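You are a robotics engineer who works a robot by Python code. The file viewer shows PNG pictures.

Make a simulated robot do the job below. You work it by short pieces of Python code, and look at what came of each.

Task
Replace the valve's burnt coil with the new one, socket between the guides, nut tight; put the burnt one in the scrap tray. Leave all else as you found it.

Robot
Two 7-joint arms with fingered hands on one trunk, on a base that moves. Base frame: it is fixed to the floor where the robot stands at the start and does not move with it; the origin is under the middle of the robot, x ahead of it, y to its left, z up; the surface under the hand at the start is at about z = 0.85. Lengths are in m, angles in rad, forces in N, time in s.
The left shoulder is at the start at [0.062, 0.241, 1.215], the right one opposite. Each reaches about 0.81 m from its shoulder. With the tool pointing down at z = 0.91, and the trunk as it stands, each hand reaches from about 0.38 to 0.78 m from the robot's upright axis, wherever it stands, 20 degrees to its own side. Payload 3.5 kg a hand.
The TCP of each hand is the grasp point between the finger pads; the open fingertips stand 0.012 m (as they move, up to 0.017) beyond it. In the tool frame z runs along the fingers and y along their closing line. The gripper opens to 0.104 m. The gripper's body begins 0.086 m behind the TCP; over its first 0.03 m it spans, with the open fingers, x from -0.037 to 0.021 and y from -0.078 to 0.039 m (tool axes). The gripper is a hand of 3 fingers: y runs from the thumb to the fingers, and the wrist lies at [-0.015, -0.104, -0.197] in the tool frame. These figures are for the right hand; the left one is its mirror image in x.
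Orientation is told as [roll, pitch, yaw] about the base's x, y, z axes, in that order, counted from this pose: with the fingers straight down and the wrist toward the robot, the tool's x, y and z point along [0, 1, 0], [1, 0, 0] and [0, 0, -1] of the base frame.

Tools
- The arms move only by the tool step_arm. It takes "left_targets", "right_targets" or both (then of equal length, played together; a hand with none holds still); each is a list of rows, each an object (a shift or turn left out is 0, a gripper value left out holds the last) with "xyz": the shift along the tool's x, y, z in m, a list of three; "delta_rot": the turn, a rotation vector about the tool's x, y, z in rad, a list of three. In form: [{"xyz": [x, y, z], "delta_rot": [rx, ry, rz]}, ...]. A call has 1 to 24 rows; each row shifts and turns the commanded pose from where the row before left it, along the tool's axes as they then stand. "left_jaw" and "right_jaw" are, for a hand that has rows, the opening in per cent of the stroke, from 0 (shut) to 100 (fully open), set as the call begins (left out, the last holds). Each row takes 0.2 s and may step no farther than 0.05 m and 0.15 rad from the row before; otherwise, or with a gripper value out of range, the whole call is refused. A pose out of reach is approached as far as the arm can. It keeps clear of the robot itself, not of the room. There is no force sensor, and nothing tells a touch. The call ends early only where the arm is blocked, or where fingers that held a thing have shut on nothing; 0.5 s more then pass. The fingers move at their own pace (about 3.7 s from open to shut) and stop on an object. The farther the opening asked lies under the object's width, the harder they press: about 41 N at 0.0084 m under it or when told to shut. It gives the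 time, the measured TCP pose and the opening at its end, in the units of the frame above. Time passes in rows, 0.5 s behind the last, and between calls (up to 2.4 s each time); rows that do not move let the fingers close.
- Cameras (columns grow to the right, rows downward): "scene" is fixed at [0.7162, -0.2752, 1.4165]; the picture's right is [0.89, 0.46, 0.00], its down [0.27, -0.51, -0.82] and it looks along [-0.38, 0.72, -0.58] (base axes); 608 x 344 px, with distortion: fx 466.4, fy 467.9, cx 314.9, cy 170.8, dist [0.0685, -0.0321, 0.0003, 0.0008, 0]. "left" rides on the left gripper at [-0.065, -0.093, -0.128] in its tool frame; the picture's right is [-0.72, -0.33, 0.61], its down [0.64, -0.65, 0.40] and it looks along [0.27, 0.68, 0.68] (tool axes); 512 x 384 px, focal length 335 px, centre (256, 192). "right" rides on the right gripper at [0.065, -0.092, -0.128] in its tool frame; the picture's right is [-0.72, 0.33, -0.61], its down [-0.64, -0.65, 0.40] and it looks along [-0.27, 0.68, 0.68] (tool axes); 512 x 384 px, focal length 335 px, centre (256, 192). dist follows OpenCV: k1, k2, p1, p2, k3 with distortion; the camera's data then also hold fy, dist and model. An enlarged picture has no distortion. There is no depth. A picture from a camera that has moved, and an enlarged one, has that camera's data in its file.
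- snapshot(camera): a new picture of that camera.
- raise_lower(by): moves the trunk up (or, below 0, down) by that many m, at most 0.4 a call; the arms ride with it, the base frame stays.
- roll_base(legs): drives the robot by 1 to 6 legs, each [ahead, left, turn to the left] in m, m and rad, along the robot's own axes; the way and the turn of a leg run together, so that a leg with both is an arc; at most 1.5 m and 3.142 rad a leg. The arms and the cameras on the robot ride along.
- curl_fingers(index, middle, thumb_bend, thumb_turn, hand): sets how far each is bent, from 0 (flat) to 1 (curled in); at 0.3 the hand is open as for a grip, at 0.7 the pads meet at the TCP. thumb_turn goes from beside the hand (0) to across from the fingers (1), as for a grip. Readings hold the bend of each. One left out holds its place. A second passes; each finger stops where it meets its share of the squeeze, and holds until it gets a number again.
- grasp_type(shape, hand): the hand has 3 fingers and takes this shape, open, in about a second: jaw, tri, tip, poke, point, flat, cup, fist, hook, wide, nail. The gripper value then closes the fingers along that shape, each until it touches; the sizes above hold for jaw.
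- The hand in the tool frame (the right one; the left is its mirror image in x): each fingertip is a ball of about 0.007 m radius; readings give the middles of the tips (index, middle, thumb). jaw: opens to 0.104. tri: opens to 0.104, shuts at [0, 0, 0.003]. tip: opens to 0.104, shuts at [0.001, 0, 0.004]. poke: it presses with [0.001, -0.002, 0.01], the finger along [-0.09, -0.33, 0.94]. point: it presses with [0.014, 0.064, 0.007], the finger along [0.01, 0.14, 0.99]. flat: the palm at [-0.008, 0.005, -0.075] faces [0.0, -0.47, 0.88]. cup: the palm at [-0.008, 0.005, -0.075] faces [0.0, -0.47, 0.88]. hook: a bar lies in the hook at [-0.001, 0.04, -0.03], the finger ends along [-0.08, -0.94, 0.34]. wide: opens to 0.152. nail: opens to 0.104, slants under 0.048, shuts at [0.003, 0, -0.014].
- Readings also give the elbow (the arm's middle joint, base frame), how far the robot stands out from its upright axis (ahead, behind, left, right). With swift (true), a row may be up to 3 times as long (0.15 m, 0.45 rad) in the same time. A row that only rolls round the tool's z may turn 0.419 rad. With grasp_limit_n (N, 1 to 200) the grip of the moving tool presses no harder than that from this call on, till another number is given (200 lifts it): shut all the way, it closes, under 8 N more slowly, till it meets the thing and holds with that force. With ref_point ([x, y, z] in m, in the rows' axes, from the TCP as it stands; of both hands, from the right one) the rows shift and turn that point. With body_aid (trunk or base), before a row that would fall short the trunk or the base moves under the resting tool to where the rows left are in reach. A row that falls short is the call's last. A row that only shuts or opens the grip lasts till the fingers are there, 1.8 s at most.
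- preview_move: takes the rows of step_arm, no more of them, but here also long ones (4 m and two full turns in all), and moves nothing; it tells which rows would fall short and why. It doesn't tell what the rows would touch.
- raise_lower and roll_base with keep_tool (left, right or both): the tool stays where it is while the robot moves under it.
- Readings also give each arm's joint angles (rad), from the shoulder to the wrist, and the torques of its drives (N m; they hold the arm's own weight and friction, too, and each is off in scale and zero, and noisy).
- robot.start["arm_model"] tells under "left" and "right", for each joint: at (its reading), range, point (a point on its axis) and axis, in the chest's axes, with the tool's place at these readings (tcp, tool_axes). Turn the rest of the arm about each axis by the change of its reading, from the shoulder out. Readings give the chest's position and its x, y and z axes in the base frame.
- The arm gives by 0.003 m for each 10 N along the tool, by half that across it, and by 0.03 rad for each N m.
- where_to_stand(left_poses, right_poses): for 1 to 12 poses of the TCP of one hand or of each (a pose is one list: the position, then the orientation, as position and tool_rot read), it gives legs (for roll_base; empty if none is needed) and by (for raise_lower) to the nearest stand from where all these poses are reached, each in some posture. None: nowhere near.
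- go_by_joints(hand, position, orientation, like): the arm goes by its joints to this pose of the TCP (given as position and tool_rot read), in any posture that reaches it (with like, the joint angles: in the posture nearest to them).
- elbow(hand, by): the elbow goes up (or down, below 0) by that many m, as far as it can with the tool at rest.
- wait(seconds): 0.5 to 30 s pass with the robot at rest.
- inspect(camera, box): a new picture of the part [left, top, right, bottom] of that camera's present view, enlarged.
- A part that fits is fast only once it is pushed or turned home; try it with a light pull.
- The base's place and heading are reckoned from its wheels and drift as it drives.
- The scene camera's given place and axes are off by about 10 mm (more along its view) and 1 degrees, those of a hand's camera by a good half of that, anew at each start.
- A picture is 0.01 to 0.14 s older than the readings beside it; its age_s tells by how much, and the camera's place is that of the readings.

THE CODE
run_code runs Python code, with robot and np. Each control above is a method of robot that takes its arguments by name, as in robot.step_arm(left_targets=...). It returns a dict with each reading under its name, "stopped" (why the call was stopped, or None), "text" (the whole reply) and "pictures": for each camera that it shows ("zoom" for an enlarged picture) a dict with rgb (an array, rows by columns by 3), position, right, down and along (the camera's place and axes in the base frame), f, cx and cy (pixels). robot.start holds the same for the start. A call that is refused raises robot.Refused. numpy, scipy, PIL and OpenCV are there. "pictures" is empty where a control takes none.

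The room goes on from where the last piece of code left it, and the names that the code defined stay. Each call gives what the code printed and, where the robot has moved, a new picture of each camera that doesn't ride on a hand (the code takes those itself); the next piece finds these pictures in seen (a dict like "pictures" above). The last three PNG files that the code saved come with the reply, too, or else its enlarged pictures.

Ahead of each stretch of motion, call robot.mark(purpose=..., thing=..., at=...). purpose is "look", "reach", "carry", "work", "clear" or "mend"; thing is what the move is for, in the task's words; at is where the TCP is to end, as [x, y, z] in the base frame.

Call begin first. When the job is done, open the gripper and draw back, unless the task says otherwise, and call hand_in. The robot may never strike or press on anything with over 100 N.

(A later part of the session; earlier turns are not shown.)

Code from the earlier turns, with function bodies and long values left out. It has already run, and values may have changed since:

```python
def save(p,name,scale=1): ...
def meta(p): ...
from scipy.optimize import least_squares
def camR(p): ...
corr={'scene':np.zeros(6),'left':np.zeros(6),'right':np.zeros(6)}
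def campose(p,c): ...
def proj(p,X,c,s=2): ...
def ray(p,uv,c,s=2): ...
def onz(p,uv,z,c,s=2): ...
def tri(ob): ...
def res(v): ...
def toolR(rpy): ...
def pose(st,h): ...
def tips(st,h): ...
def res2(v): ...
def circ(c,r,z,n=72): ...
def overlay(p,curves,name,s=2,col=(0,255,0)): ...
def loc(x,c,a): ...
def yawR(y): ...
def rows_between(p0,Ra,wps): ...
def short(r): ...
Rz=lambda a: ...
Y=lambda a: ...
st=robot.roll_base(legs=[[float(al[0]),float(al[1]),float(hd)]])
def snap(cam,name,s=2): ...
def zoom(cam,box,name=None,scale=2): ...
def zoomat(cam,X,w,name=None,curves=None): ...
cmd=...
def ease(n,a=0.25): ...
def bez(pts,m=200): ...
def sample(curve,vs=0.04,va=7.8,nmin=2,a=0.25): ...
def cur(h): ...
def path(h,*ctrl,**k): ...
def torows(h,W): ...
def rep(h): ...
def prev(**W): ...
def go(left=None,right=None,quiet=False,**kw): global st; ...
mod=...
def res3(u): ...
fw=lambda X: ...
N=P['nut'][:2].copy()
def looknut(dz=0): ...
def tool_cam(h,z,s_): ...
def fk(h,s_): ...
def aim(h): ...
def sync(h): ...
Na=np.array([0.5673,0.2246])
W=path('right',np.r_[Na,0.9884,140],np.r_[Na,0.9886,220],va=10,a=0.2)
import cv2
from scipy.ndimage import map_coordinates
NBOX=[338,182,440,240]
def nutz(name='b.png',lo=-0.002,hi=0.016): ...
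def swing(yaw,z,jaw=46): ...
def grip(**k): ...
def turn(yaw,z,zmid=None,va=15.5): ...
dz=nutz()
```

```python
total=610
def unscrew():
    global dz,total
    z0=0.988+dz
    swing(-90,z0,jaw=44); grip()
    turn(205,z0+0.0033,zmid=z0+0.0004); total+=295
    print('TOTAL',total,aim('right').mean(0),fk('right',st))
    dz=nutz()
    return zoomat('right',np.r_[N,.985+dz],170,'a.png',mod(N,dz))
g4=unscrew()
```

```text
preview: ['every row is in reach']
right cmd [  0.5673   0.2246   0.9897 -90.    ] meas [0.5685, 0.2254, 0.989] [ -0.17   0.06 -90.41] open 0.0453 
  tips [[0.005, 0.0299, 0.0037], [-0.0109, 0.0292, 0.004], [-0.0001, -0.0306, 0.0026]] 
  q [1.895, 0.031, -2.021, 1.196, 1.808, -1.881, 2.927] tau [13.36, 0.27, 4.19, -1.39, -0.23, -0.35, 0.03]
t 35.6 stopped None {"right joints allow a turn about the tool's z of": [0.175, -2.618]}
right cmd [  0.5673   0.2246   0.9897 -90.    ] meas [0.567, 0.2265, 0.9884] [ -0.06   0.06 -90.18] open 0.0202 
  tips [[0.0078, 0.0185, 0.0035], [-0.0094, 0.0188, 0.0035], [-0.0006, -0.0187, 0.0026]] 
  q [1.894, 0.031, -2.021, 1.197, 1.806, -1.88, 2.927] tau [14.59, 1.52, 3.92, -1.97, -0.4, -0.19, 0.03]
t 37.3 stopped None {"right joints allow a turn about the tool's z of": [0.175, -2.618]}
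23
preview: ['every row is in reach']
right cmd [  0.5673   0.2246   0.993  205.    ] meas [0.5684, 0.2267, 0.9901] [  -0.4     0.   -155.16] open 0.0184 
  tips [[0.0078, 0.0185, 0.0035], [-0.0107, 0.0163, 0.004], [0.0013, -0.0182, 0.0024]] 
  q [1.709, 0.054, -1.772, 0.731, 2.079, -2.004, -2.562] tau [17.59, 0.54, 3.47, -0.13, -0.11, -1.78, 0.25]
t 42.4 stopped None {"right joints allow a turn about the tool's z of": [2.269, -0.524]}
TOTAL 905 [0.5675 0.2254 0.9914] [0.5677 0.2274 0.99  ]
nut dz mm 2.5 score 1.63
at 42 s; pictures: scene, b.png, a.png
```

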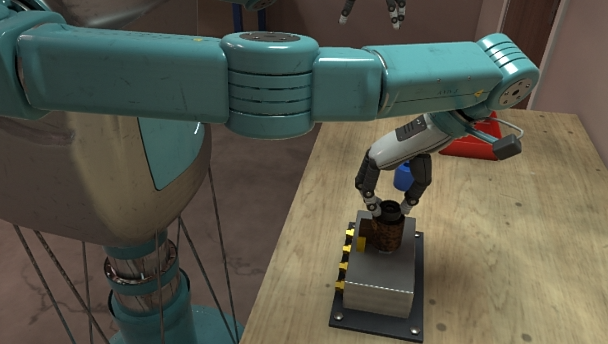

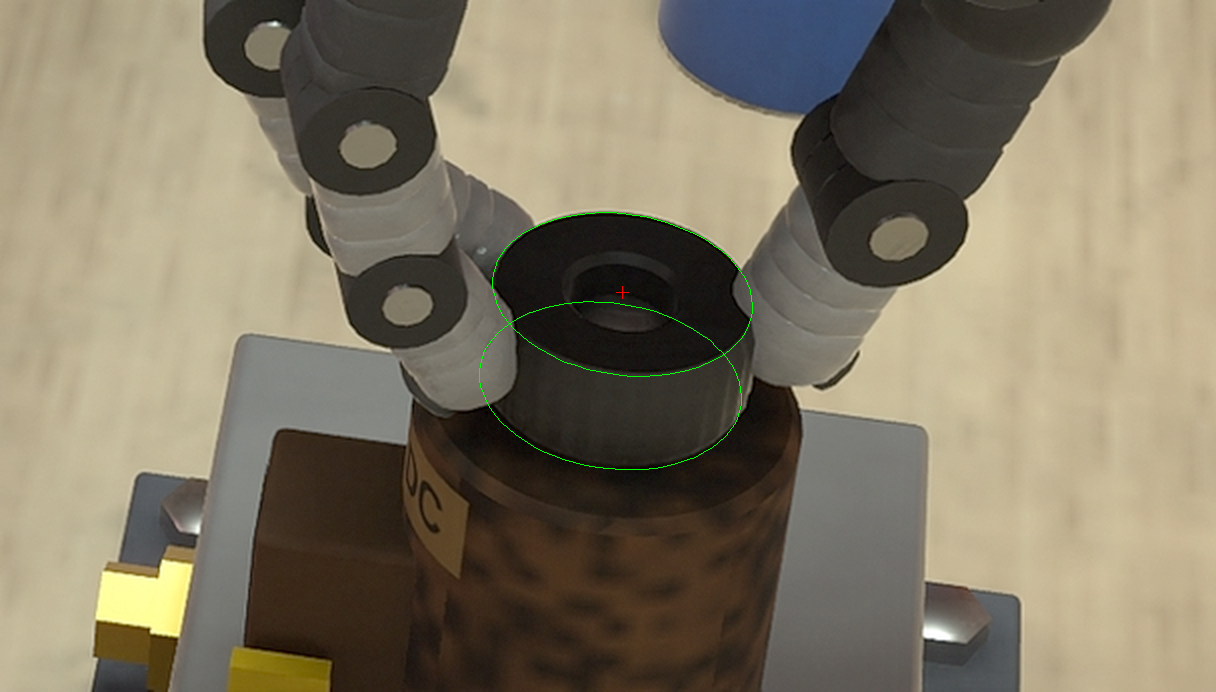

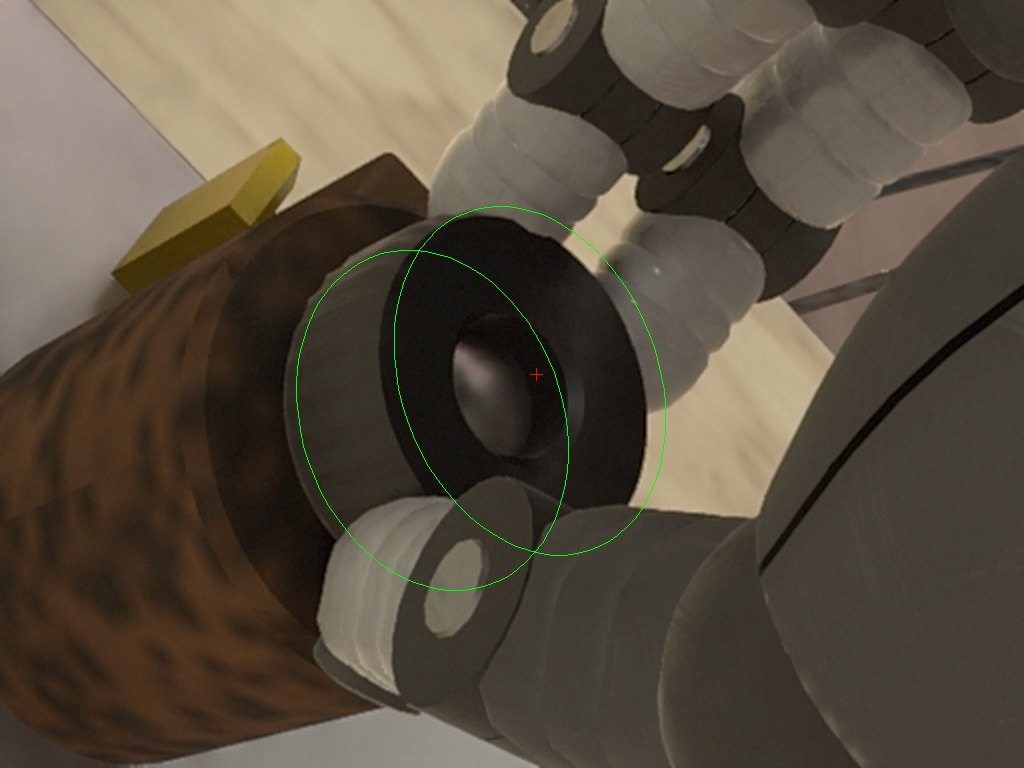

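```python
Na=np.array([0.5675,0.2255])
def unscrew():
    global dz,total
    z0=0.9868+dz
    sync('right'); swing(-90,z0,jaw=44); grip(); sync('right'); z1=cur('right')[2]; print('z1',z1)
    turn(205,z1+0.0035,zmid=z1+0.0004); total+=295
    print('TOTAL',total,aim('right').mean(0),fk('right',st))
    dz=nutz()
    return zoomat('right',np.r_[N,.985+dz],170,'a.png',mod(N,dz))
g5=unscrew()
```

```text
preview: ['every row is in reach']
right cmd [  0.5675   0.2255   0.9893 -90.    ] meas [0.5677, 0.2265, 0.9907] [  0.    0.  -90.3] open 0.0455 
  tips [[0.0062, 0.0292, 0.0043], [-0.0113, 0.0303, 0.0036], [-0.0002, -0.0311, 0.0026]] 
  q [1.892, 0.033, -2.012, 1.201, 1.801, -1.885, 2.932] tau [14.18, 0.69, 4.47, -1.65, -0.23, -0.49, 0.15]
t 48.2 stopped None {"right joints allow a turn about the tool's z of": [0.175, -2.618]}
right cmd [  0.5675   0.2255   0.9893 -90.    ] meas [0.5678, 0.2269, 0.9894] [  0.06  -0.11 -90.18] open 0.0184 
  tips [[0.0049, 0.0201, 0.0039], [-0.0119, 0.0171, 0.0034], [-0.0004, -0.0188, 0.0031]] 
  q [1.892, 0.033, -2.014, 1.199, 1.799, -1.885, 2.93] tau [14.18, -0.05, 4.81, -0.81, 0.26, -0.24, 0.05]
t 49.9 stopped None {"right joints allow a turn about the tool's z of": [0.175, -2.618]}
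z1 0.9898833333333333
23
preview: ['every row is in reach']
right cmd [  0.5675   0.2255   0.9934 205.    ] meas [0.5669, 0.2275, 0.9896] [  -0.17    0.06 -154.99] open 0.0183 
  tips [[0.0074, 0.0183, 0.0045], [-0.0105, 0.0165, 0.0028], [0.0021, -0.0191, 0.003]] 
  q [1.709, 0.049, -1.77, 0.728, 2.072, -2.007, -2.562] tau [17.26, 2.19, 4.49, -0.98, -0.2, -1.27, 0.12]
t 55.1 stopped None {"right joints allow a turn about the tool's z of": [2.269, -0.524]}
TOTAL 1200 [0.5673 0.2252 0.9933] [0.5682 0.2257 0.9906]
nut dz mm 3.4 score 1.54
at 55 s; pictures: scene, b.png, a.png
```

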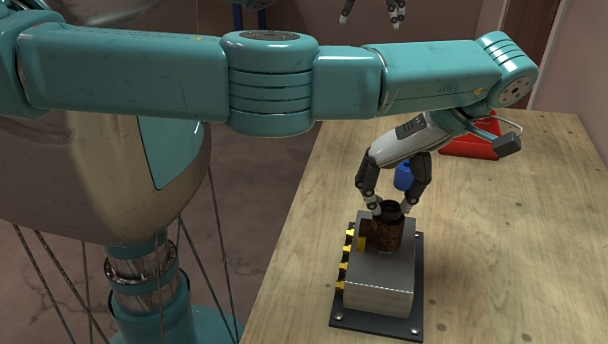

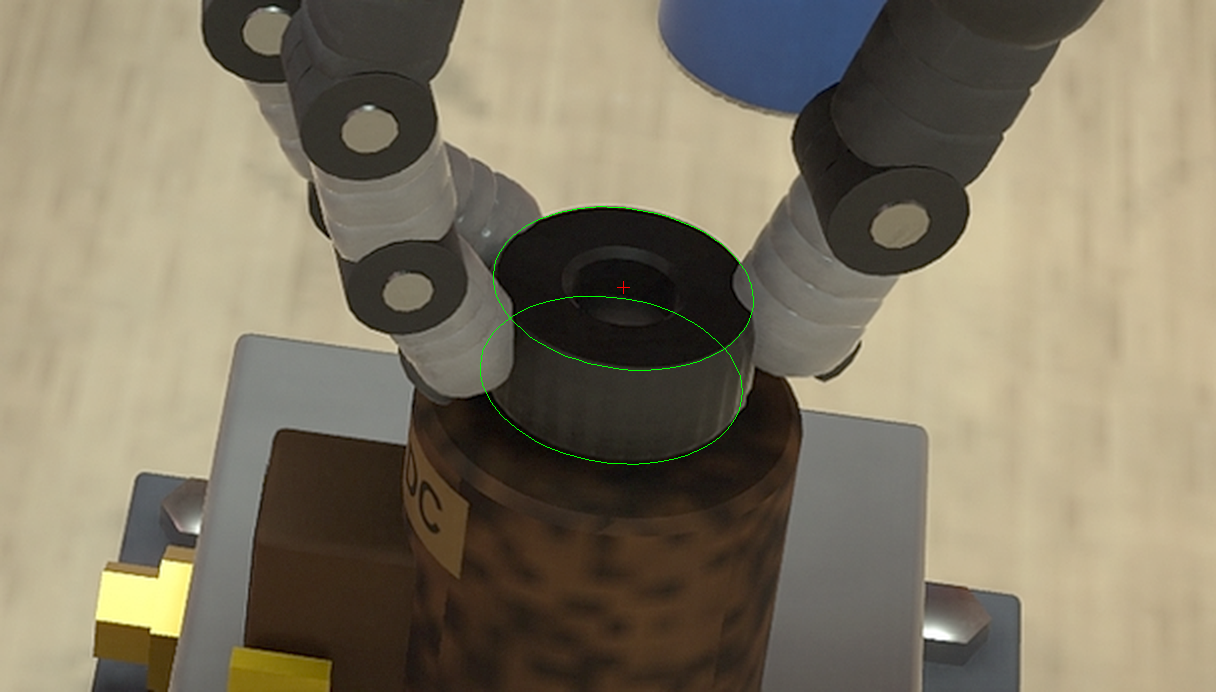

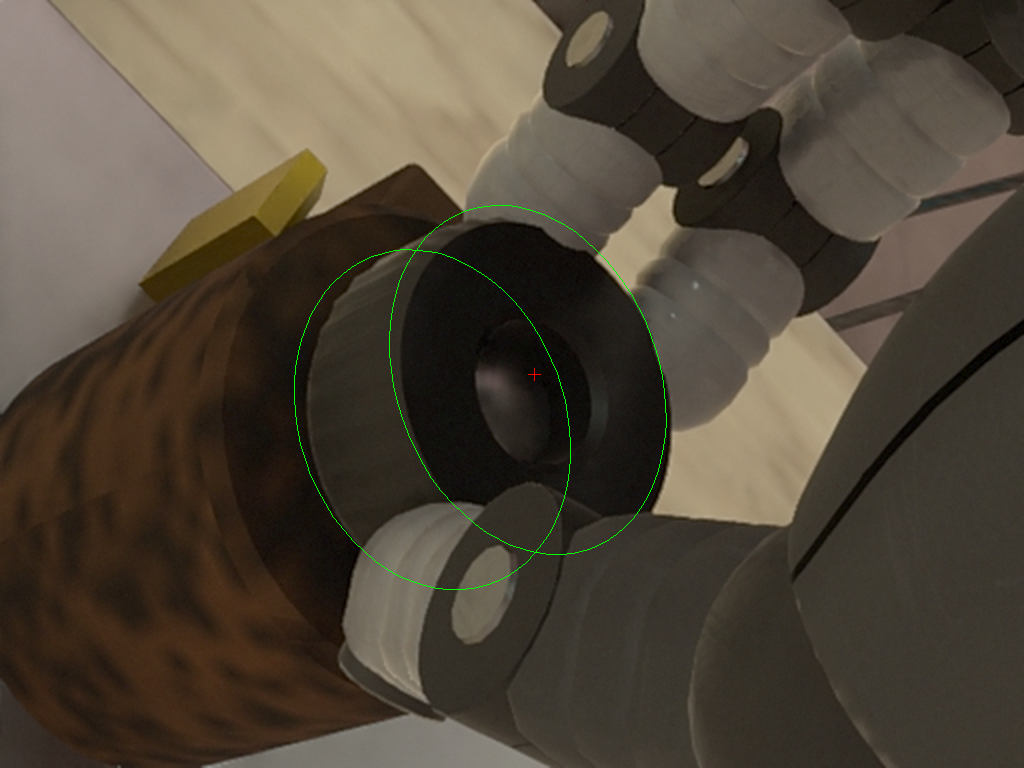

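```python
for k in range(3):
    d0=dz; g6=unscrew()
    if st['stopped'] or abs(dz-d0-0.00082)>0.0004: print('changed'); break
```

```text
preview: ['every row is in reach']
right cmd [  0.5675   0.2255   0.9902 -90.    ] meas [0.5667, 0.2262, 0.9894] [  0.06   0.06 -90.3 ] open 0.0462 
  tips [[0.006, 0.0296, 0.0039], [-0.0108, 0.0303, 0.0038], [0.0003, -0.0309, 0.0033]] 
  q [1.89, 0.035, -2.012, 1.201, 1.799, -1.883, 2.93] tau [13.84, 0.35, 3.94, -1.39, -0.2, -0.47, 0.12]
t 60.9 stopped None {"right joints allow a turn about the tool's z of": [0.175, -2.618]}
right cmd [  0.5675   0.2255   0.9902 -90.    ] meas [0.5667, 0.226, 0.9899] [ -0.06   0.   -90.07] open 0.022 
  tips [[0.0036, 0.0204, 0.0038], [-0.0123, 0.0157, 0.0049], [0.0018, -0.0202, 0.0023]] 
  q [1.89, 0.037, -2.012, 1.204, 1.799, -1.881, 2.93] tau [15.22, 1.37, 4.58, -1.56, -0.65, -0.17, 0.21]
t 62.6 stopped None {"right joints allow a turn about the tool's z of": [0.175, -2.618]}
z1 0.9903333333333334
23
preview: ['every row is in reach']
right cmd [  0.5675   0.2255   0.9938 205.    ] meas [0.5667, 0.228, 0.9937] [   0.     -0.17 -154.99] open 0.0196 
  tips [[0.0046, 0.0204, 0.0043], [-0.011, 0.0133, 0.0022], [0.0006, -0.019, 0.0014]] 
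  q [1.709, 0.047, -1.754, 0.724, 2.061, -2.019, -2.557] tau [15.09, 1.65, 2.39, -0.94, -0.48, -1.38, 0.28]
t 67.8 stopped None {"right joints allow a turn about the tool's z of": [2.269, -0.524]}
TOTAL 1495 [0.5676 0.2253 0.9931] [0.5678 0.2289 0.9926]
nut dz mm 7.1 score 1.18
changed
at 68 s; pictures: scene, b.png, a.png
```

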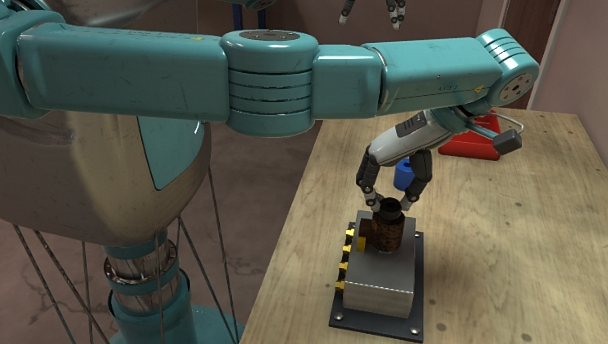

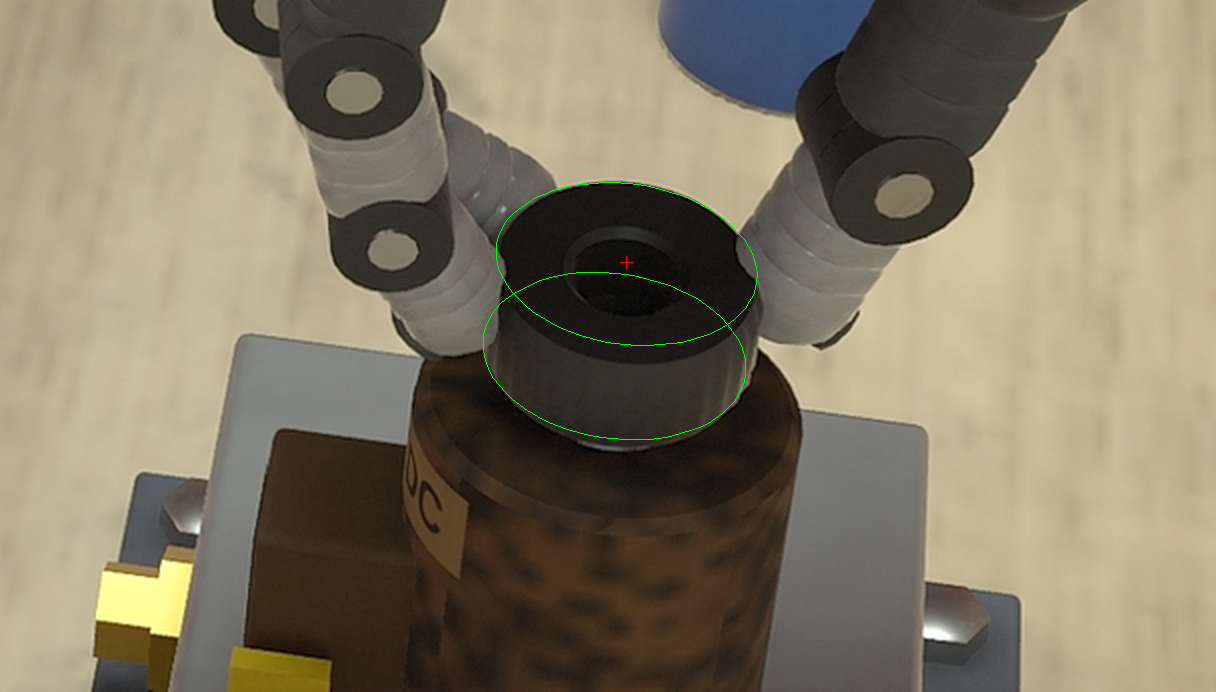

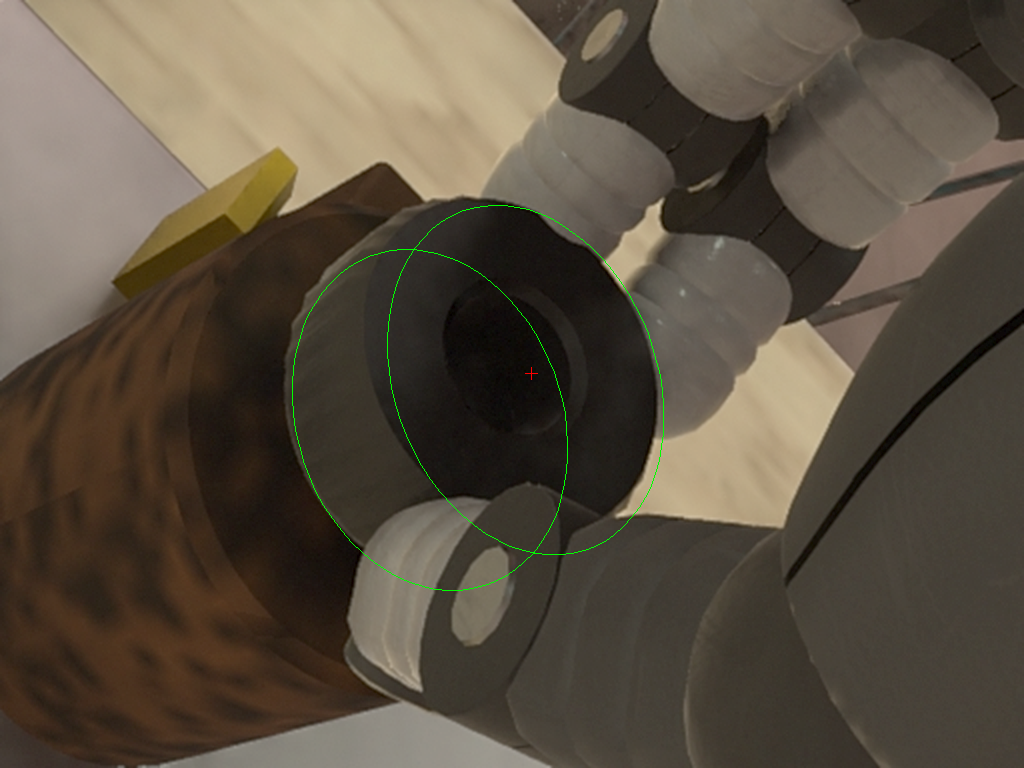

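```python
def fitcircle(views,r,c0,tiltsd=1.0):
    def f(x):
        n=np.array([x[3],x[4],1]); n/=np.linalg.norm(n); out=[]
        for p,pts in views:
            for uv in pts:
                o,d=ray(p,uv,corr[p['cam']]); X=o+d*((x[:3]-o)@n)/(d@n); out.append((np.linalg.norm(X-x[:3])-r)*1000)
        return out+list(x[3:]/tiltsd*0.2)
    s=least_squares(f,np.r_[c0,0,0],x_scale=[.001,.001,.001,.02,.02]); return s.x,np.abs(s.fun).max()
zz=zoom('scene',NBOX)
x,e=fitcircle([(zz,[(610,182),(680,197),(757,275),(735,330),(690,356),(640,362),(580,352),(520,312),(530,204)]),
(g6,[(480,203),(420,215),(380,255),(365,310),(380,390),(420,465),(620,512),(648,465),(656,410),(638,320)])],0.015,np.r_[N,.994])
p=np.mean([st['right_position'],fk('right',st)],0); R=toolR(st['right_tool_rot'])
print(x,e,R.T@(x[:3]-p),R.T@np.r_[x[3:],1])
pc=g6['position']-R@np.array([0.0653,-0.0923,-0.1276]); print(pc,R.T@(x[:3]-pc))
print(st['right_bend'])
```

```text
[ 0.5683  0.224   0.9953  0.0161 -0.097 ] 0.4063725718680116 [ 0.0044  0.0009 -0.0022] [ 0.0947  0.0294 -0.9999]
[0.5669 0.2281 0.9949] [ 0.0042  0.0005 -0.0005]
[0.6, 0.66, 0.59, 1.0]
at 68 s; pictures: 196_zoom.png
```

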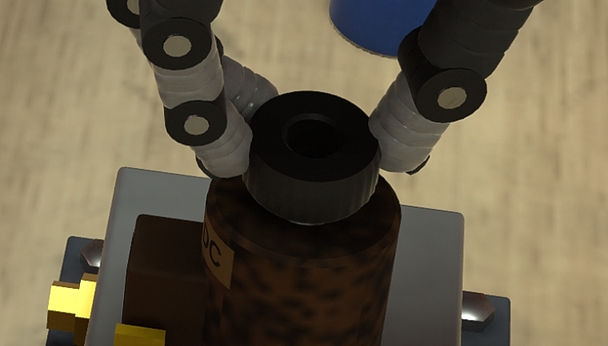

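```python
sync('right')
xa=Y(180)[:2,0]; G=Na+0.0015*xa
robot.mark(purpose='reach',thing='nut',at=[float(G[0]),float(G[1]),0.9895])
c=cur('right')
W=np.array([np.r_[Na,0.9915,205],np.r_[Na,0.9905,205],np.r_[Na,0.9905,205],np.r_[Na,0.9905,205],np.r_[Na,0.990,203],np.r_[G,0.9895,196],np.r_[G,0.9895,188],np.r_[G,0.9895,182],np.r_[G,0.9895,180]])
if prev(right=np.vstack([W,np.r_[G,1.0,186],np.r_[G,1.02,186]])):
    go(right=W,right_jaw=40)
    print(aim('right').mean(0),fk('right',st))
    dz=nutz(); g7=zoomat('right',np.r_[N,.985+dz],170,'a.png',mod(N,dz))
```

```text
preview: ['every row is in reach']
right cmd [  0.5675   0.224    0.9895 180.    ] meas [0.5683, 0.2234, 0.9899] [ -0.11  -0.06 179.85] open 0.0424 
  tips [[0.0049, 0.0281, 0.0035], [-0.0108, 0.0282, 0.0043], [0.0003, -0.0297, 0.0027]] 
  q [1.7, 0.19, -1.719, 0.84, 2.206, -1.845, -2.155] tau [14.35, -0.55, 4.53, 0.34, 0.55, -0.27, 0.14]
t 70.0 stopped None {"right joints allow a turn about the tool's z of": [1.745, -0.873]}
[0.5674 0.224  0.9899] [0.5675 0.2238 0.9903]
nut dz mm 3.7 score 1.8
at 70 s; pictures: scene, b.png, a.png
```

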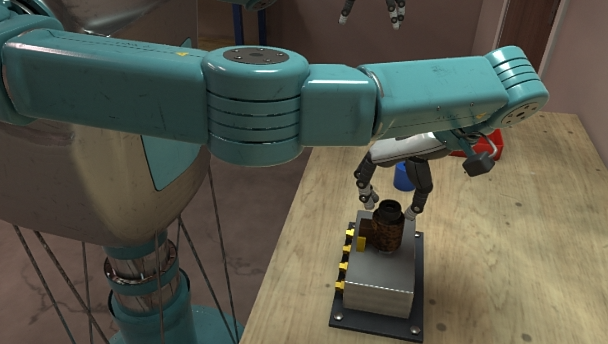

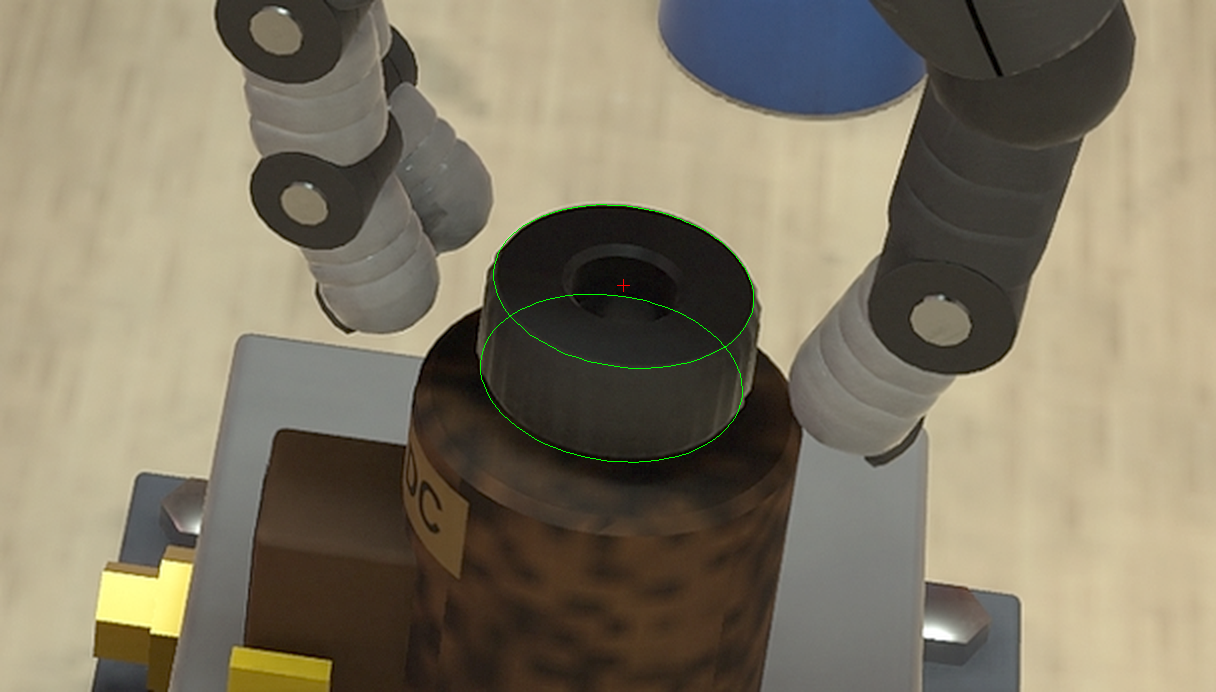

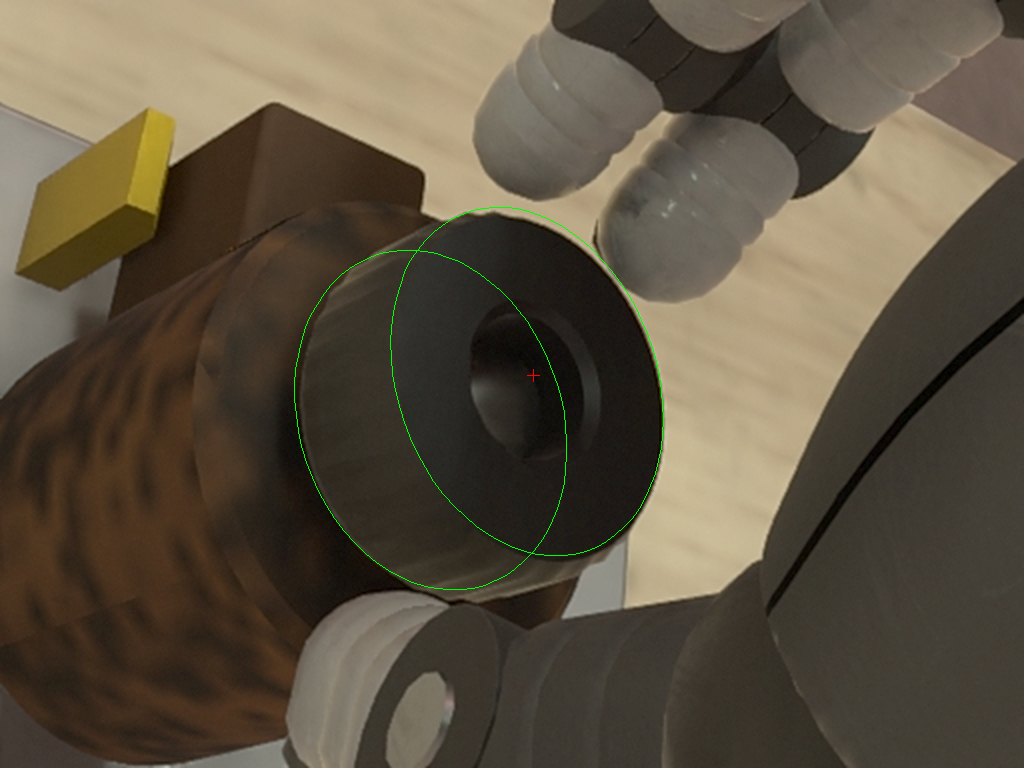

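```python
grip(grasp_limit_n=14)
RBOX=[160,230,330,358]
h0=zoom('right',RBOX,'c.png'); st_h0=st
sync('right'); nutgrip=cur('right').copy(); print('nutgrip',nutgrip)
park=np.array([0.575,0.005,0.90,85])
robot.mark(purpose='carry',thing='nut',at=park[:3].tolist())
go(right=path('right',np.r_[nutgrip[:2],1.008,184],vs=0.006))
h1=zoom('right',RBOX,'a.png'); s1=zoom('scene',NBOX,'b.png')
```

```text
right cmd [  0.5675   0.224    0.9895 180.    ] meas [0.568, 0.2233, 0.9899] [ -0.23  -0.11 179.97] open 0.0234 
  tips [[0.0058, 0.0187, 0.004], [-0.0105, 0.0182, 0.0025], [0.0006, -0.0228, 0.0031]] 
  q [1.698, 0.19, -1.717, 0.84, 2.206, -1.847, -2.157] tau [15.1, 0.02, 4.08, -0.37, 0.29, -0.06, 0.09]
t 71.5 stopped None {"right joints allow a turn about the tool's z of": [1.745, -0.873]}
nutgrip [  0.5672   0.2245   0.9896 180.    ]
right cmd [  0.5672   0.2245   1.008  184.    ] meas [0.5676, 0.2256, 1.0069] [   0.17    0.06 -176.36] open 0.0234 
  tips [[0.0063, 0.0189, 0.005], [-0.0124, 0.0168, 0.0032], [0.0006, -0.0228, 0.0031]] 
  q [1.74, 0.162, -1.751, 0.819, 2.229, -1.892, -2.206] tau [14.98, -0.09, 4.03, -1.05, 0.43, -0.34, 0.14]
t 72.8 stopped None {"right joints allow a turn about the tool's z of": [1.92, -0.873]}
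at 73 s; pictures: scene, c.png, a.png, b.png
```

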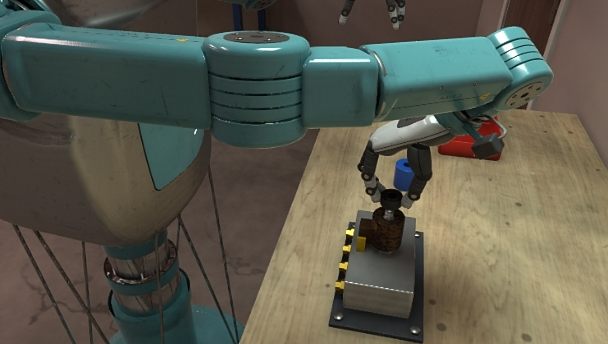

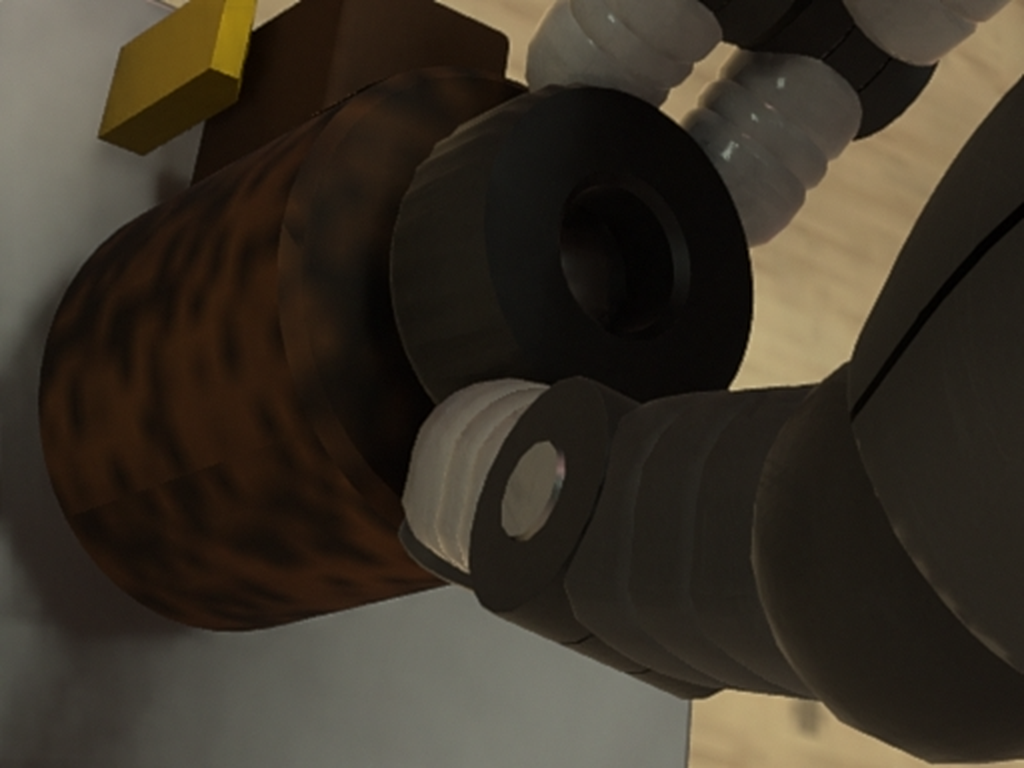

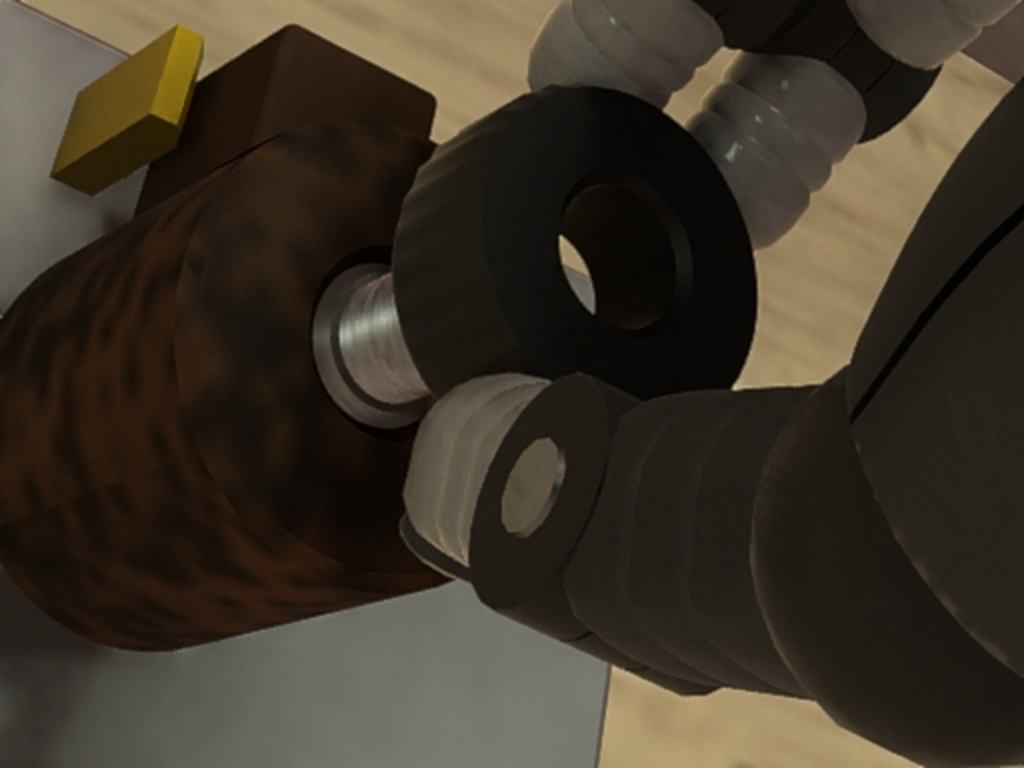

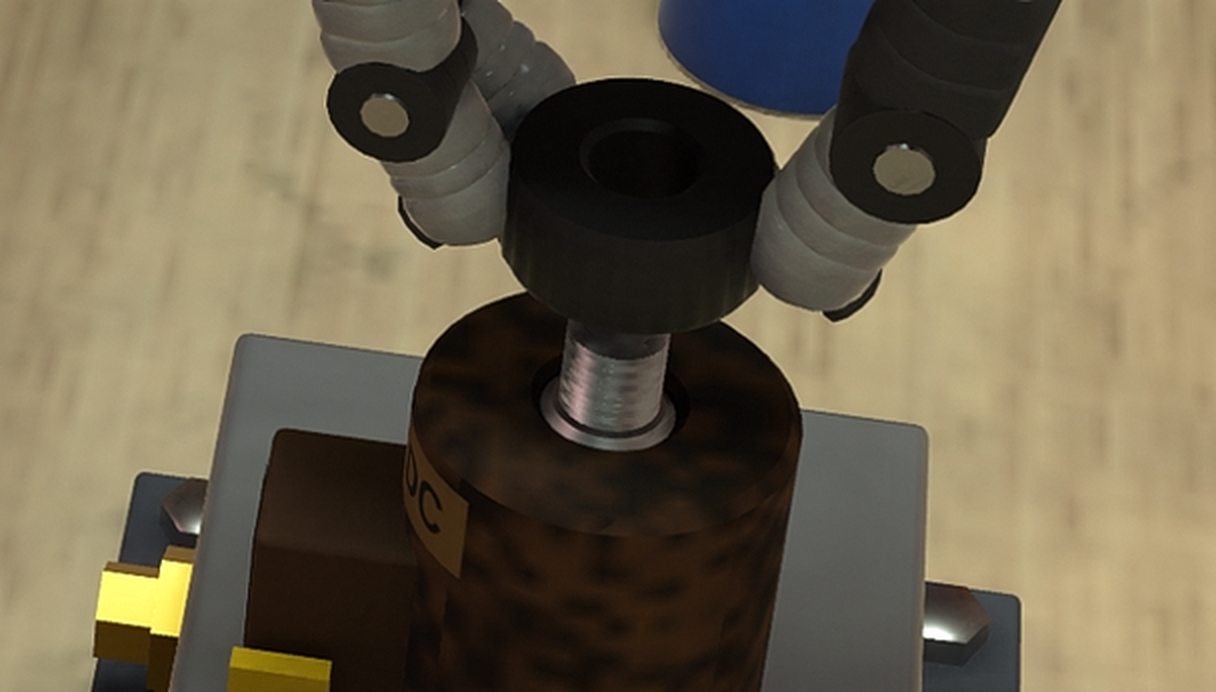

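```python
sync('right'); sync('left')
yL=5.0
GL=Na-0.0015*Y(yL)[:2,0]
WR=path('right',np.r_[0.568,0.20,1.03,170],np.r_[0.575,0.02,1.0,100],park,nmin=18)
WL=path('left',np.r_[GL+[-0.01,0.03],1.10,yL],np.r_[GL,1.01,yL],nmin=18,vs=0.045)
print(len(WR),len(WL))
if prev(left=WL,right=WR):
    robot.mark(purpose='reach',thing='burnt coil',at=[float(GL[0]),float(GL[1]),0.969])
    go(left=WL,right=WR,left_jaw=66)
    print(aim('left').mean(0),fk('left',st))
    cm=lambda c,zt:[circ(c,.0225,zt-.001),circ(c,.0225,zt-.049),np.r_[c,zt]]
    l1=zoomat('left',np.r_[N,.974],220,'a.png',cm(N,.974)+list(tips(st,'left')))
    s2=zoomat('scene',np.r_[N,.985],130,'b.png',cm(N,.974)+list(tips(st,'left')))
    r1=snap('right','c.png')
```

```text
18 18
preview: ['every row is in reach']
left cmd [0.5676 0.224  1.01   5.    ] meas [0.5693, 0.2229, 1.0102] [-0.06  0.17  5.21] open 0.0671 
  tips [[-0.0069, 0.0422, 0.0039], [0.011, 0.0406, 0.0047], [0.0009, -0.0424, 0.0029]] 
  q [1.56, -0.037, -1.452, 1.513, 0.81, -1.52, 1.312] tau [14.76, -1.05, 5.72, 1.72, -0.47, 0.29, 0.22]
right cmd [ 0.575  0.005  0.9   85.   ] meas [0.5739, 0.0059, 0.9011] [ 0.17  0.11 84.8 ] open 0.0221 
  tips [[0.0073, 0.0185, 0.0045], [-0.0124, 0.0168, 0.0032], [-0.0007, -0.0219, 0.0027]] 
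  q [1.644, 1.281, -1.902, 1.756, 2.072, -0.773, -1.03] tau [8.48, 0.44, 5.95, 1.58, 0.45, 0.24, 0.13]
t 76.9 stopped None {"left joints allow a turn about the tool's z of": [1.92, -0.873], "right joints allow a turn about the tool's z of": [0.349, -2.618]}
[0.5676 0.2237 1.01  ] [0.5673 0.2237 1.0099]
at 77 s; pictures: scene, a.png, b.png, c.png
```

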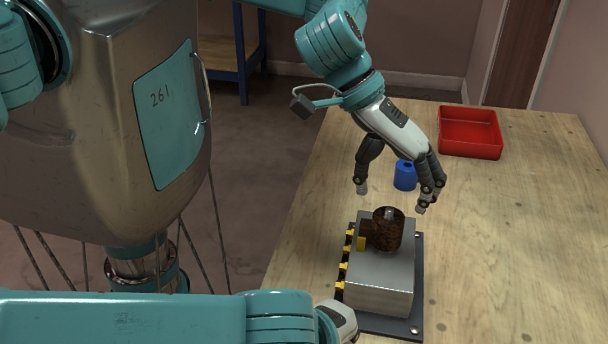

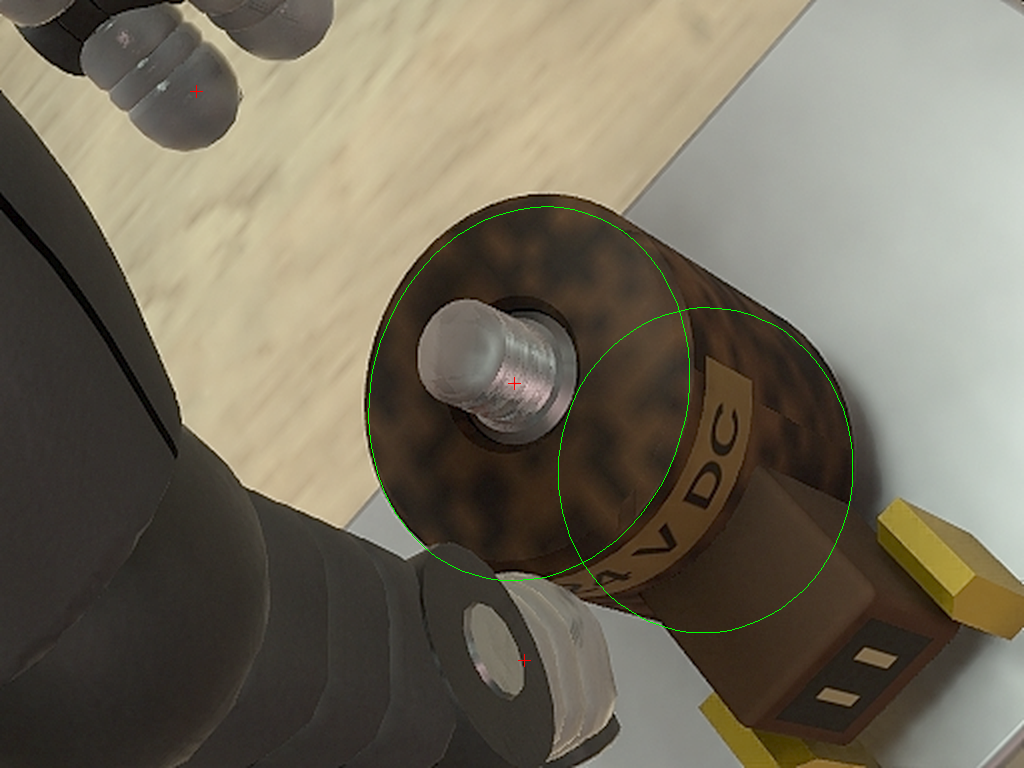

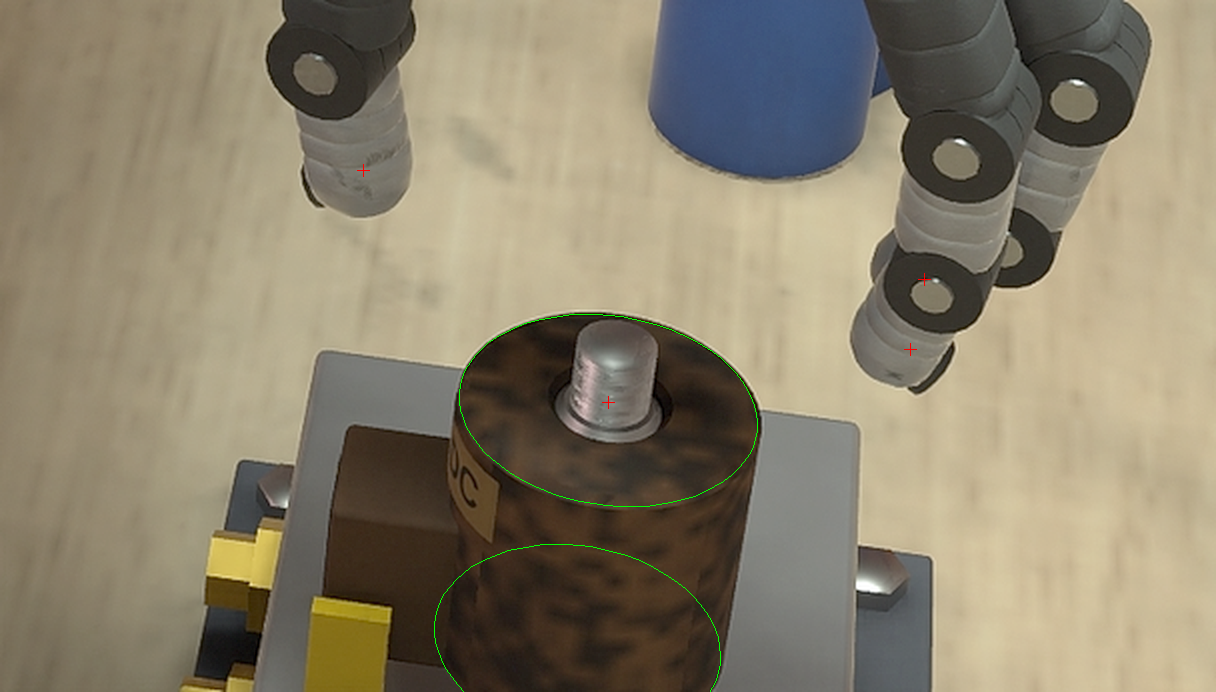

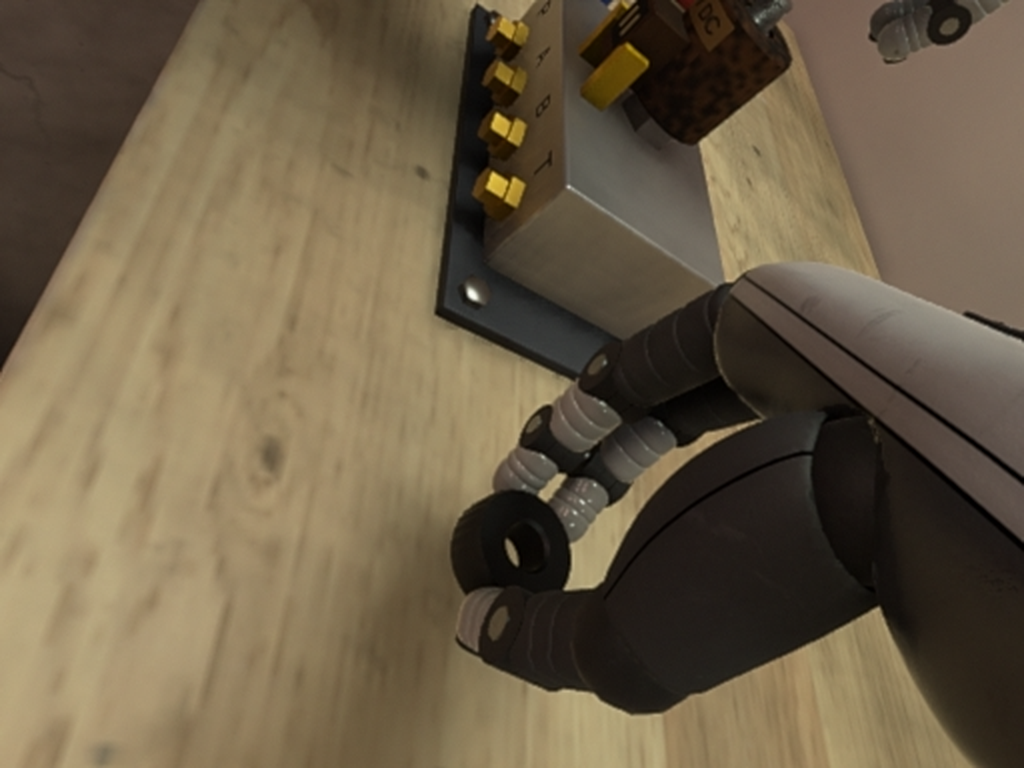

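```python
sync('left')
print(onz(l1,(516,374),.974,corr['left']))
go(left=path('left',np.r_[GL,0.9678,yL],vs=0.016),left_jaw=58)
go(left=[cur('left')],left_jaw=0,grasp_limit_n=20)
LBOX=[170,205,410,384]
k0=zoom('left',LBOX,'a.png'); st_k0=st; s3=zoom('scene',[325,182,455,256],'b.png'); rv0=zoom('right',[270,0,410,105],'c.png')
sync('left'); coilgrip=cur('left').copy(); print(coilgrip,fk('left',st))
```

```text
[0.5684 0.225  0.974 ]
left cmd [0.5676 0.224  0.9678 5.    ] meas [0.5683, 0.2253, 0.966] [-0.06  0.17  5.21] open 0.06 
  tips [[-0.006, 0.0362, 0.0038], [0.0108, 0.037, 0.0041], [0.0001, -0.0375, 0.0025]] 
  q [1.501, -0.03, -1.531, 1.499, 0.754, -1.445, 1.351] tau [14.35, -1.67, 5.41, 1.57, -0.45, 0.35, 0.18]
t 78.3 stopped None {"left joints allow a turn about the tool's z of": [1.92, -0.873]}
left cmd [0.5676 0.224  0.9678 5.    ] meas [0.5683, 0.2251, 0.9661] [-0.06  0.06  5.21] open 0.0375 
  tips [[-0.0059, 0.026, 0.004], [0.0111, 0.0252, 0.0036], [0.0002, -0.0275, 0.0034]] 
  q [1.501, -0.03, -1.531, 1.499, 0.752, -1.443, 1.351] tau [14.38, -1.39, 5.75, 1.7, -0.43, 0.35, 0.17]
t 80.0 stopped None {"left joints allow a turn about the tool's z of": [1.92, -0.873]}
[0.567  0.2239 0.9677 5.    ] [0.5681 0.2241 0.9678]
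at 80 s; pictures: scene, a.png, b.png, c.png
```

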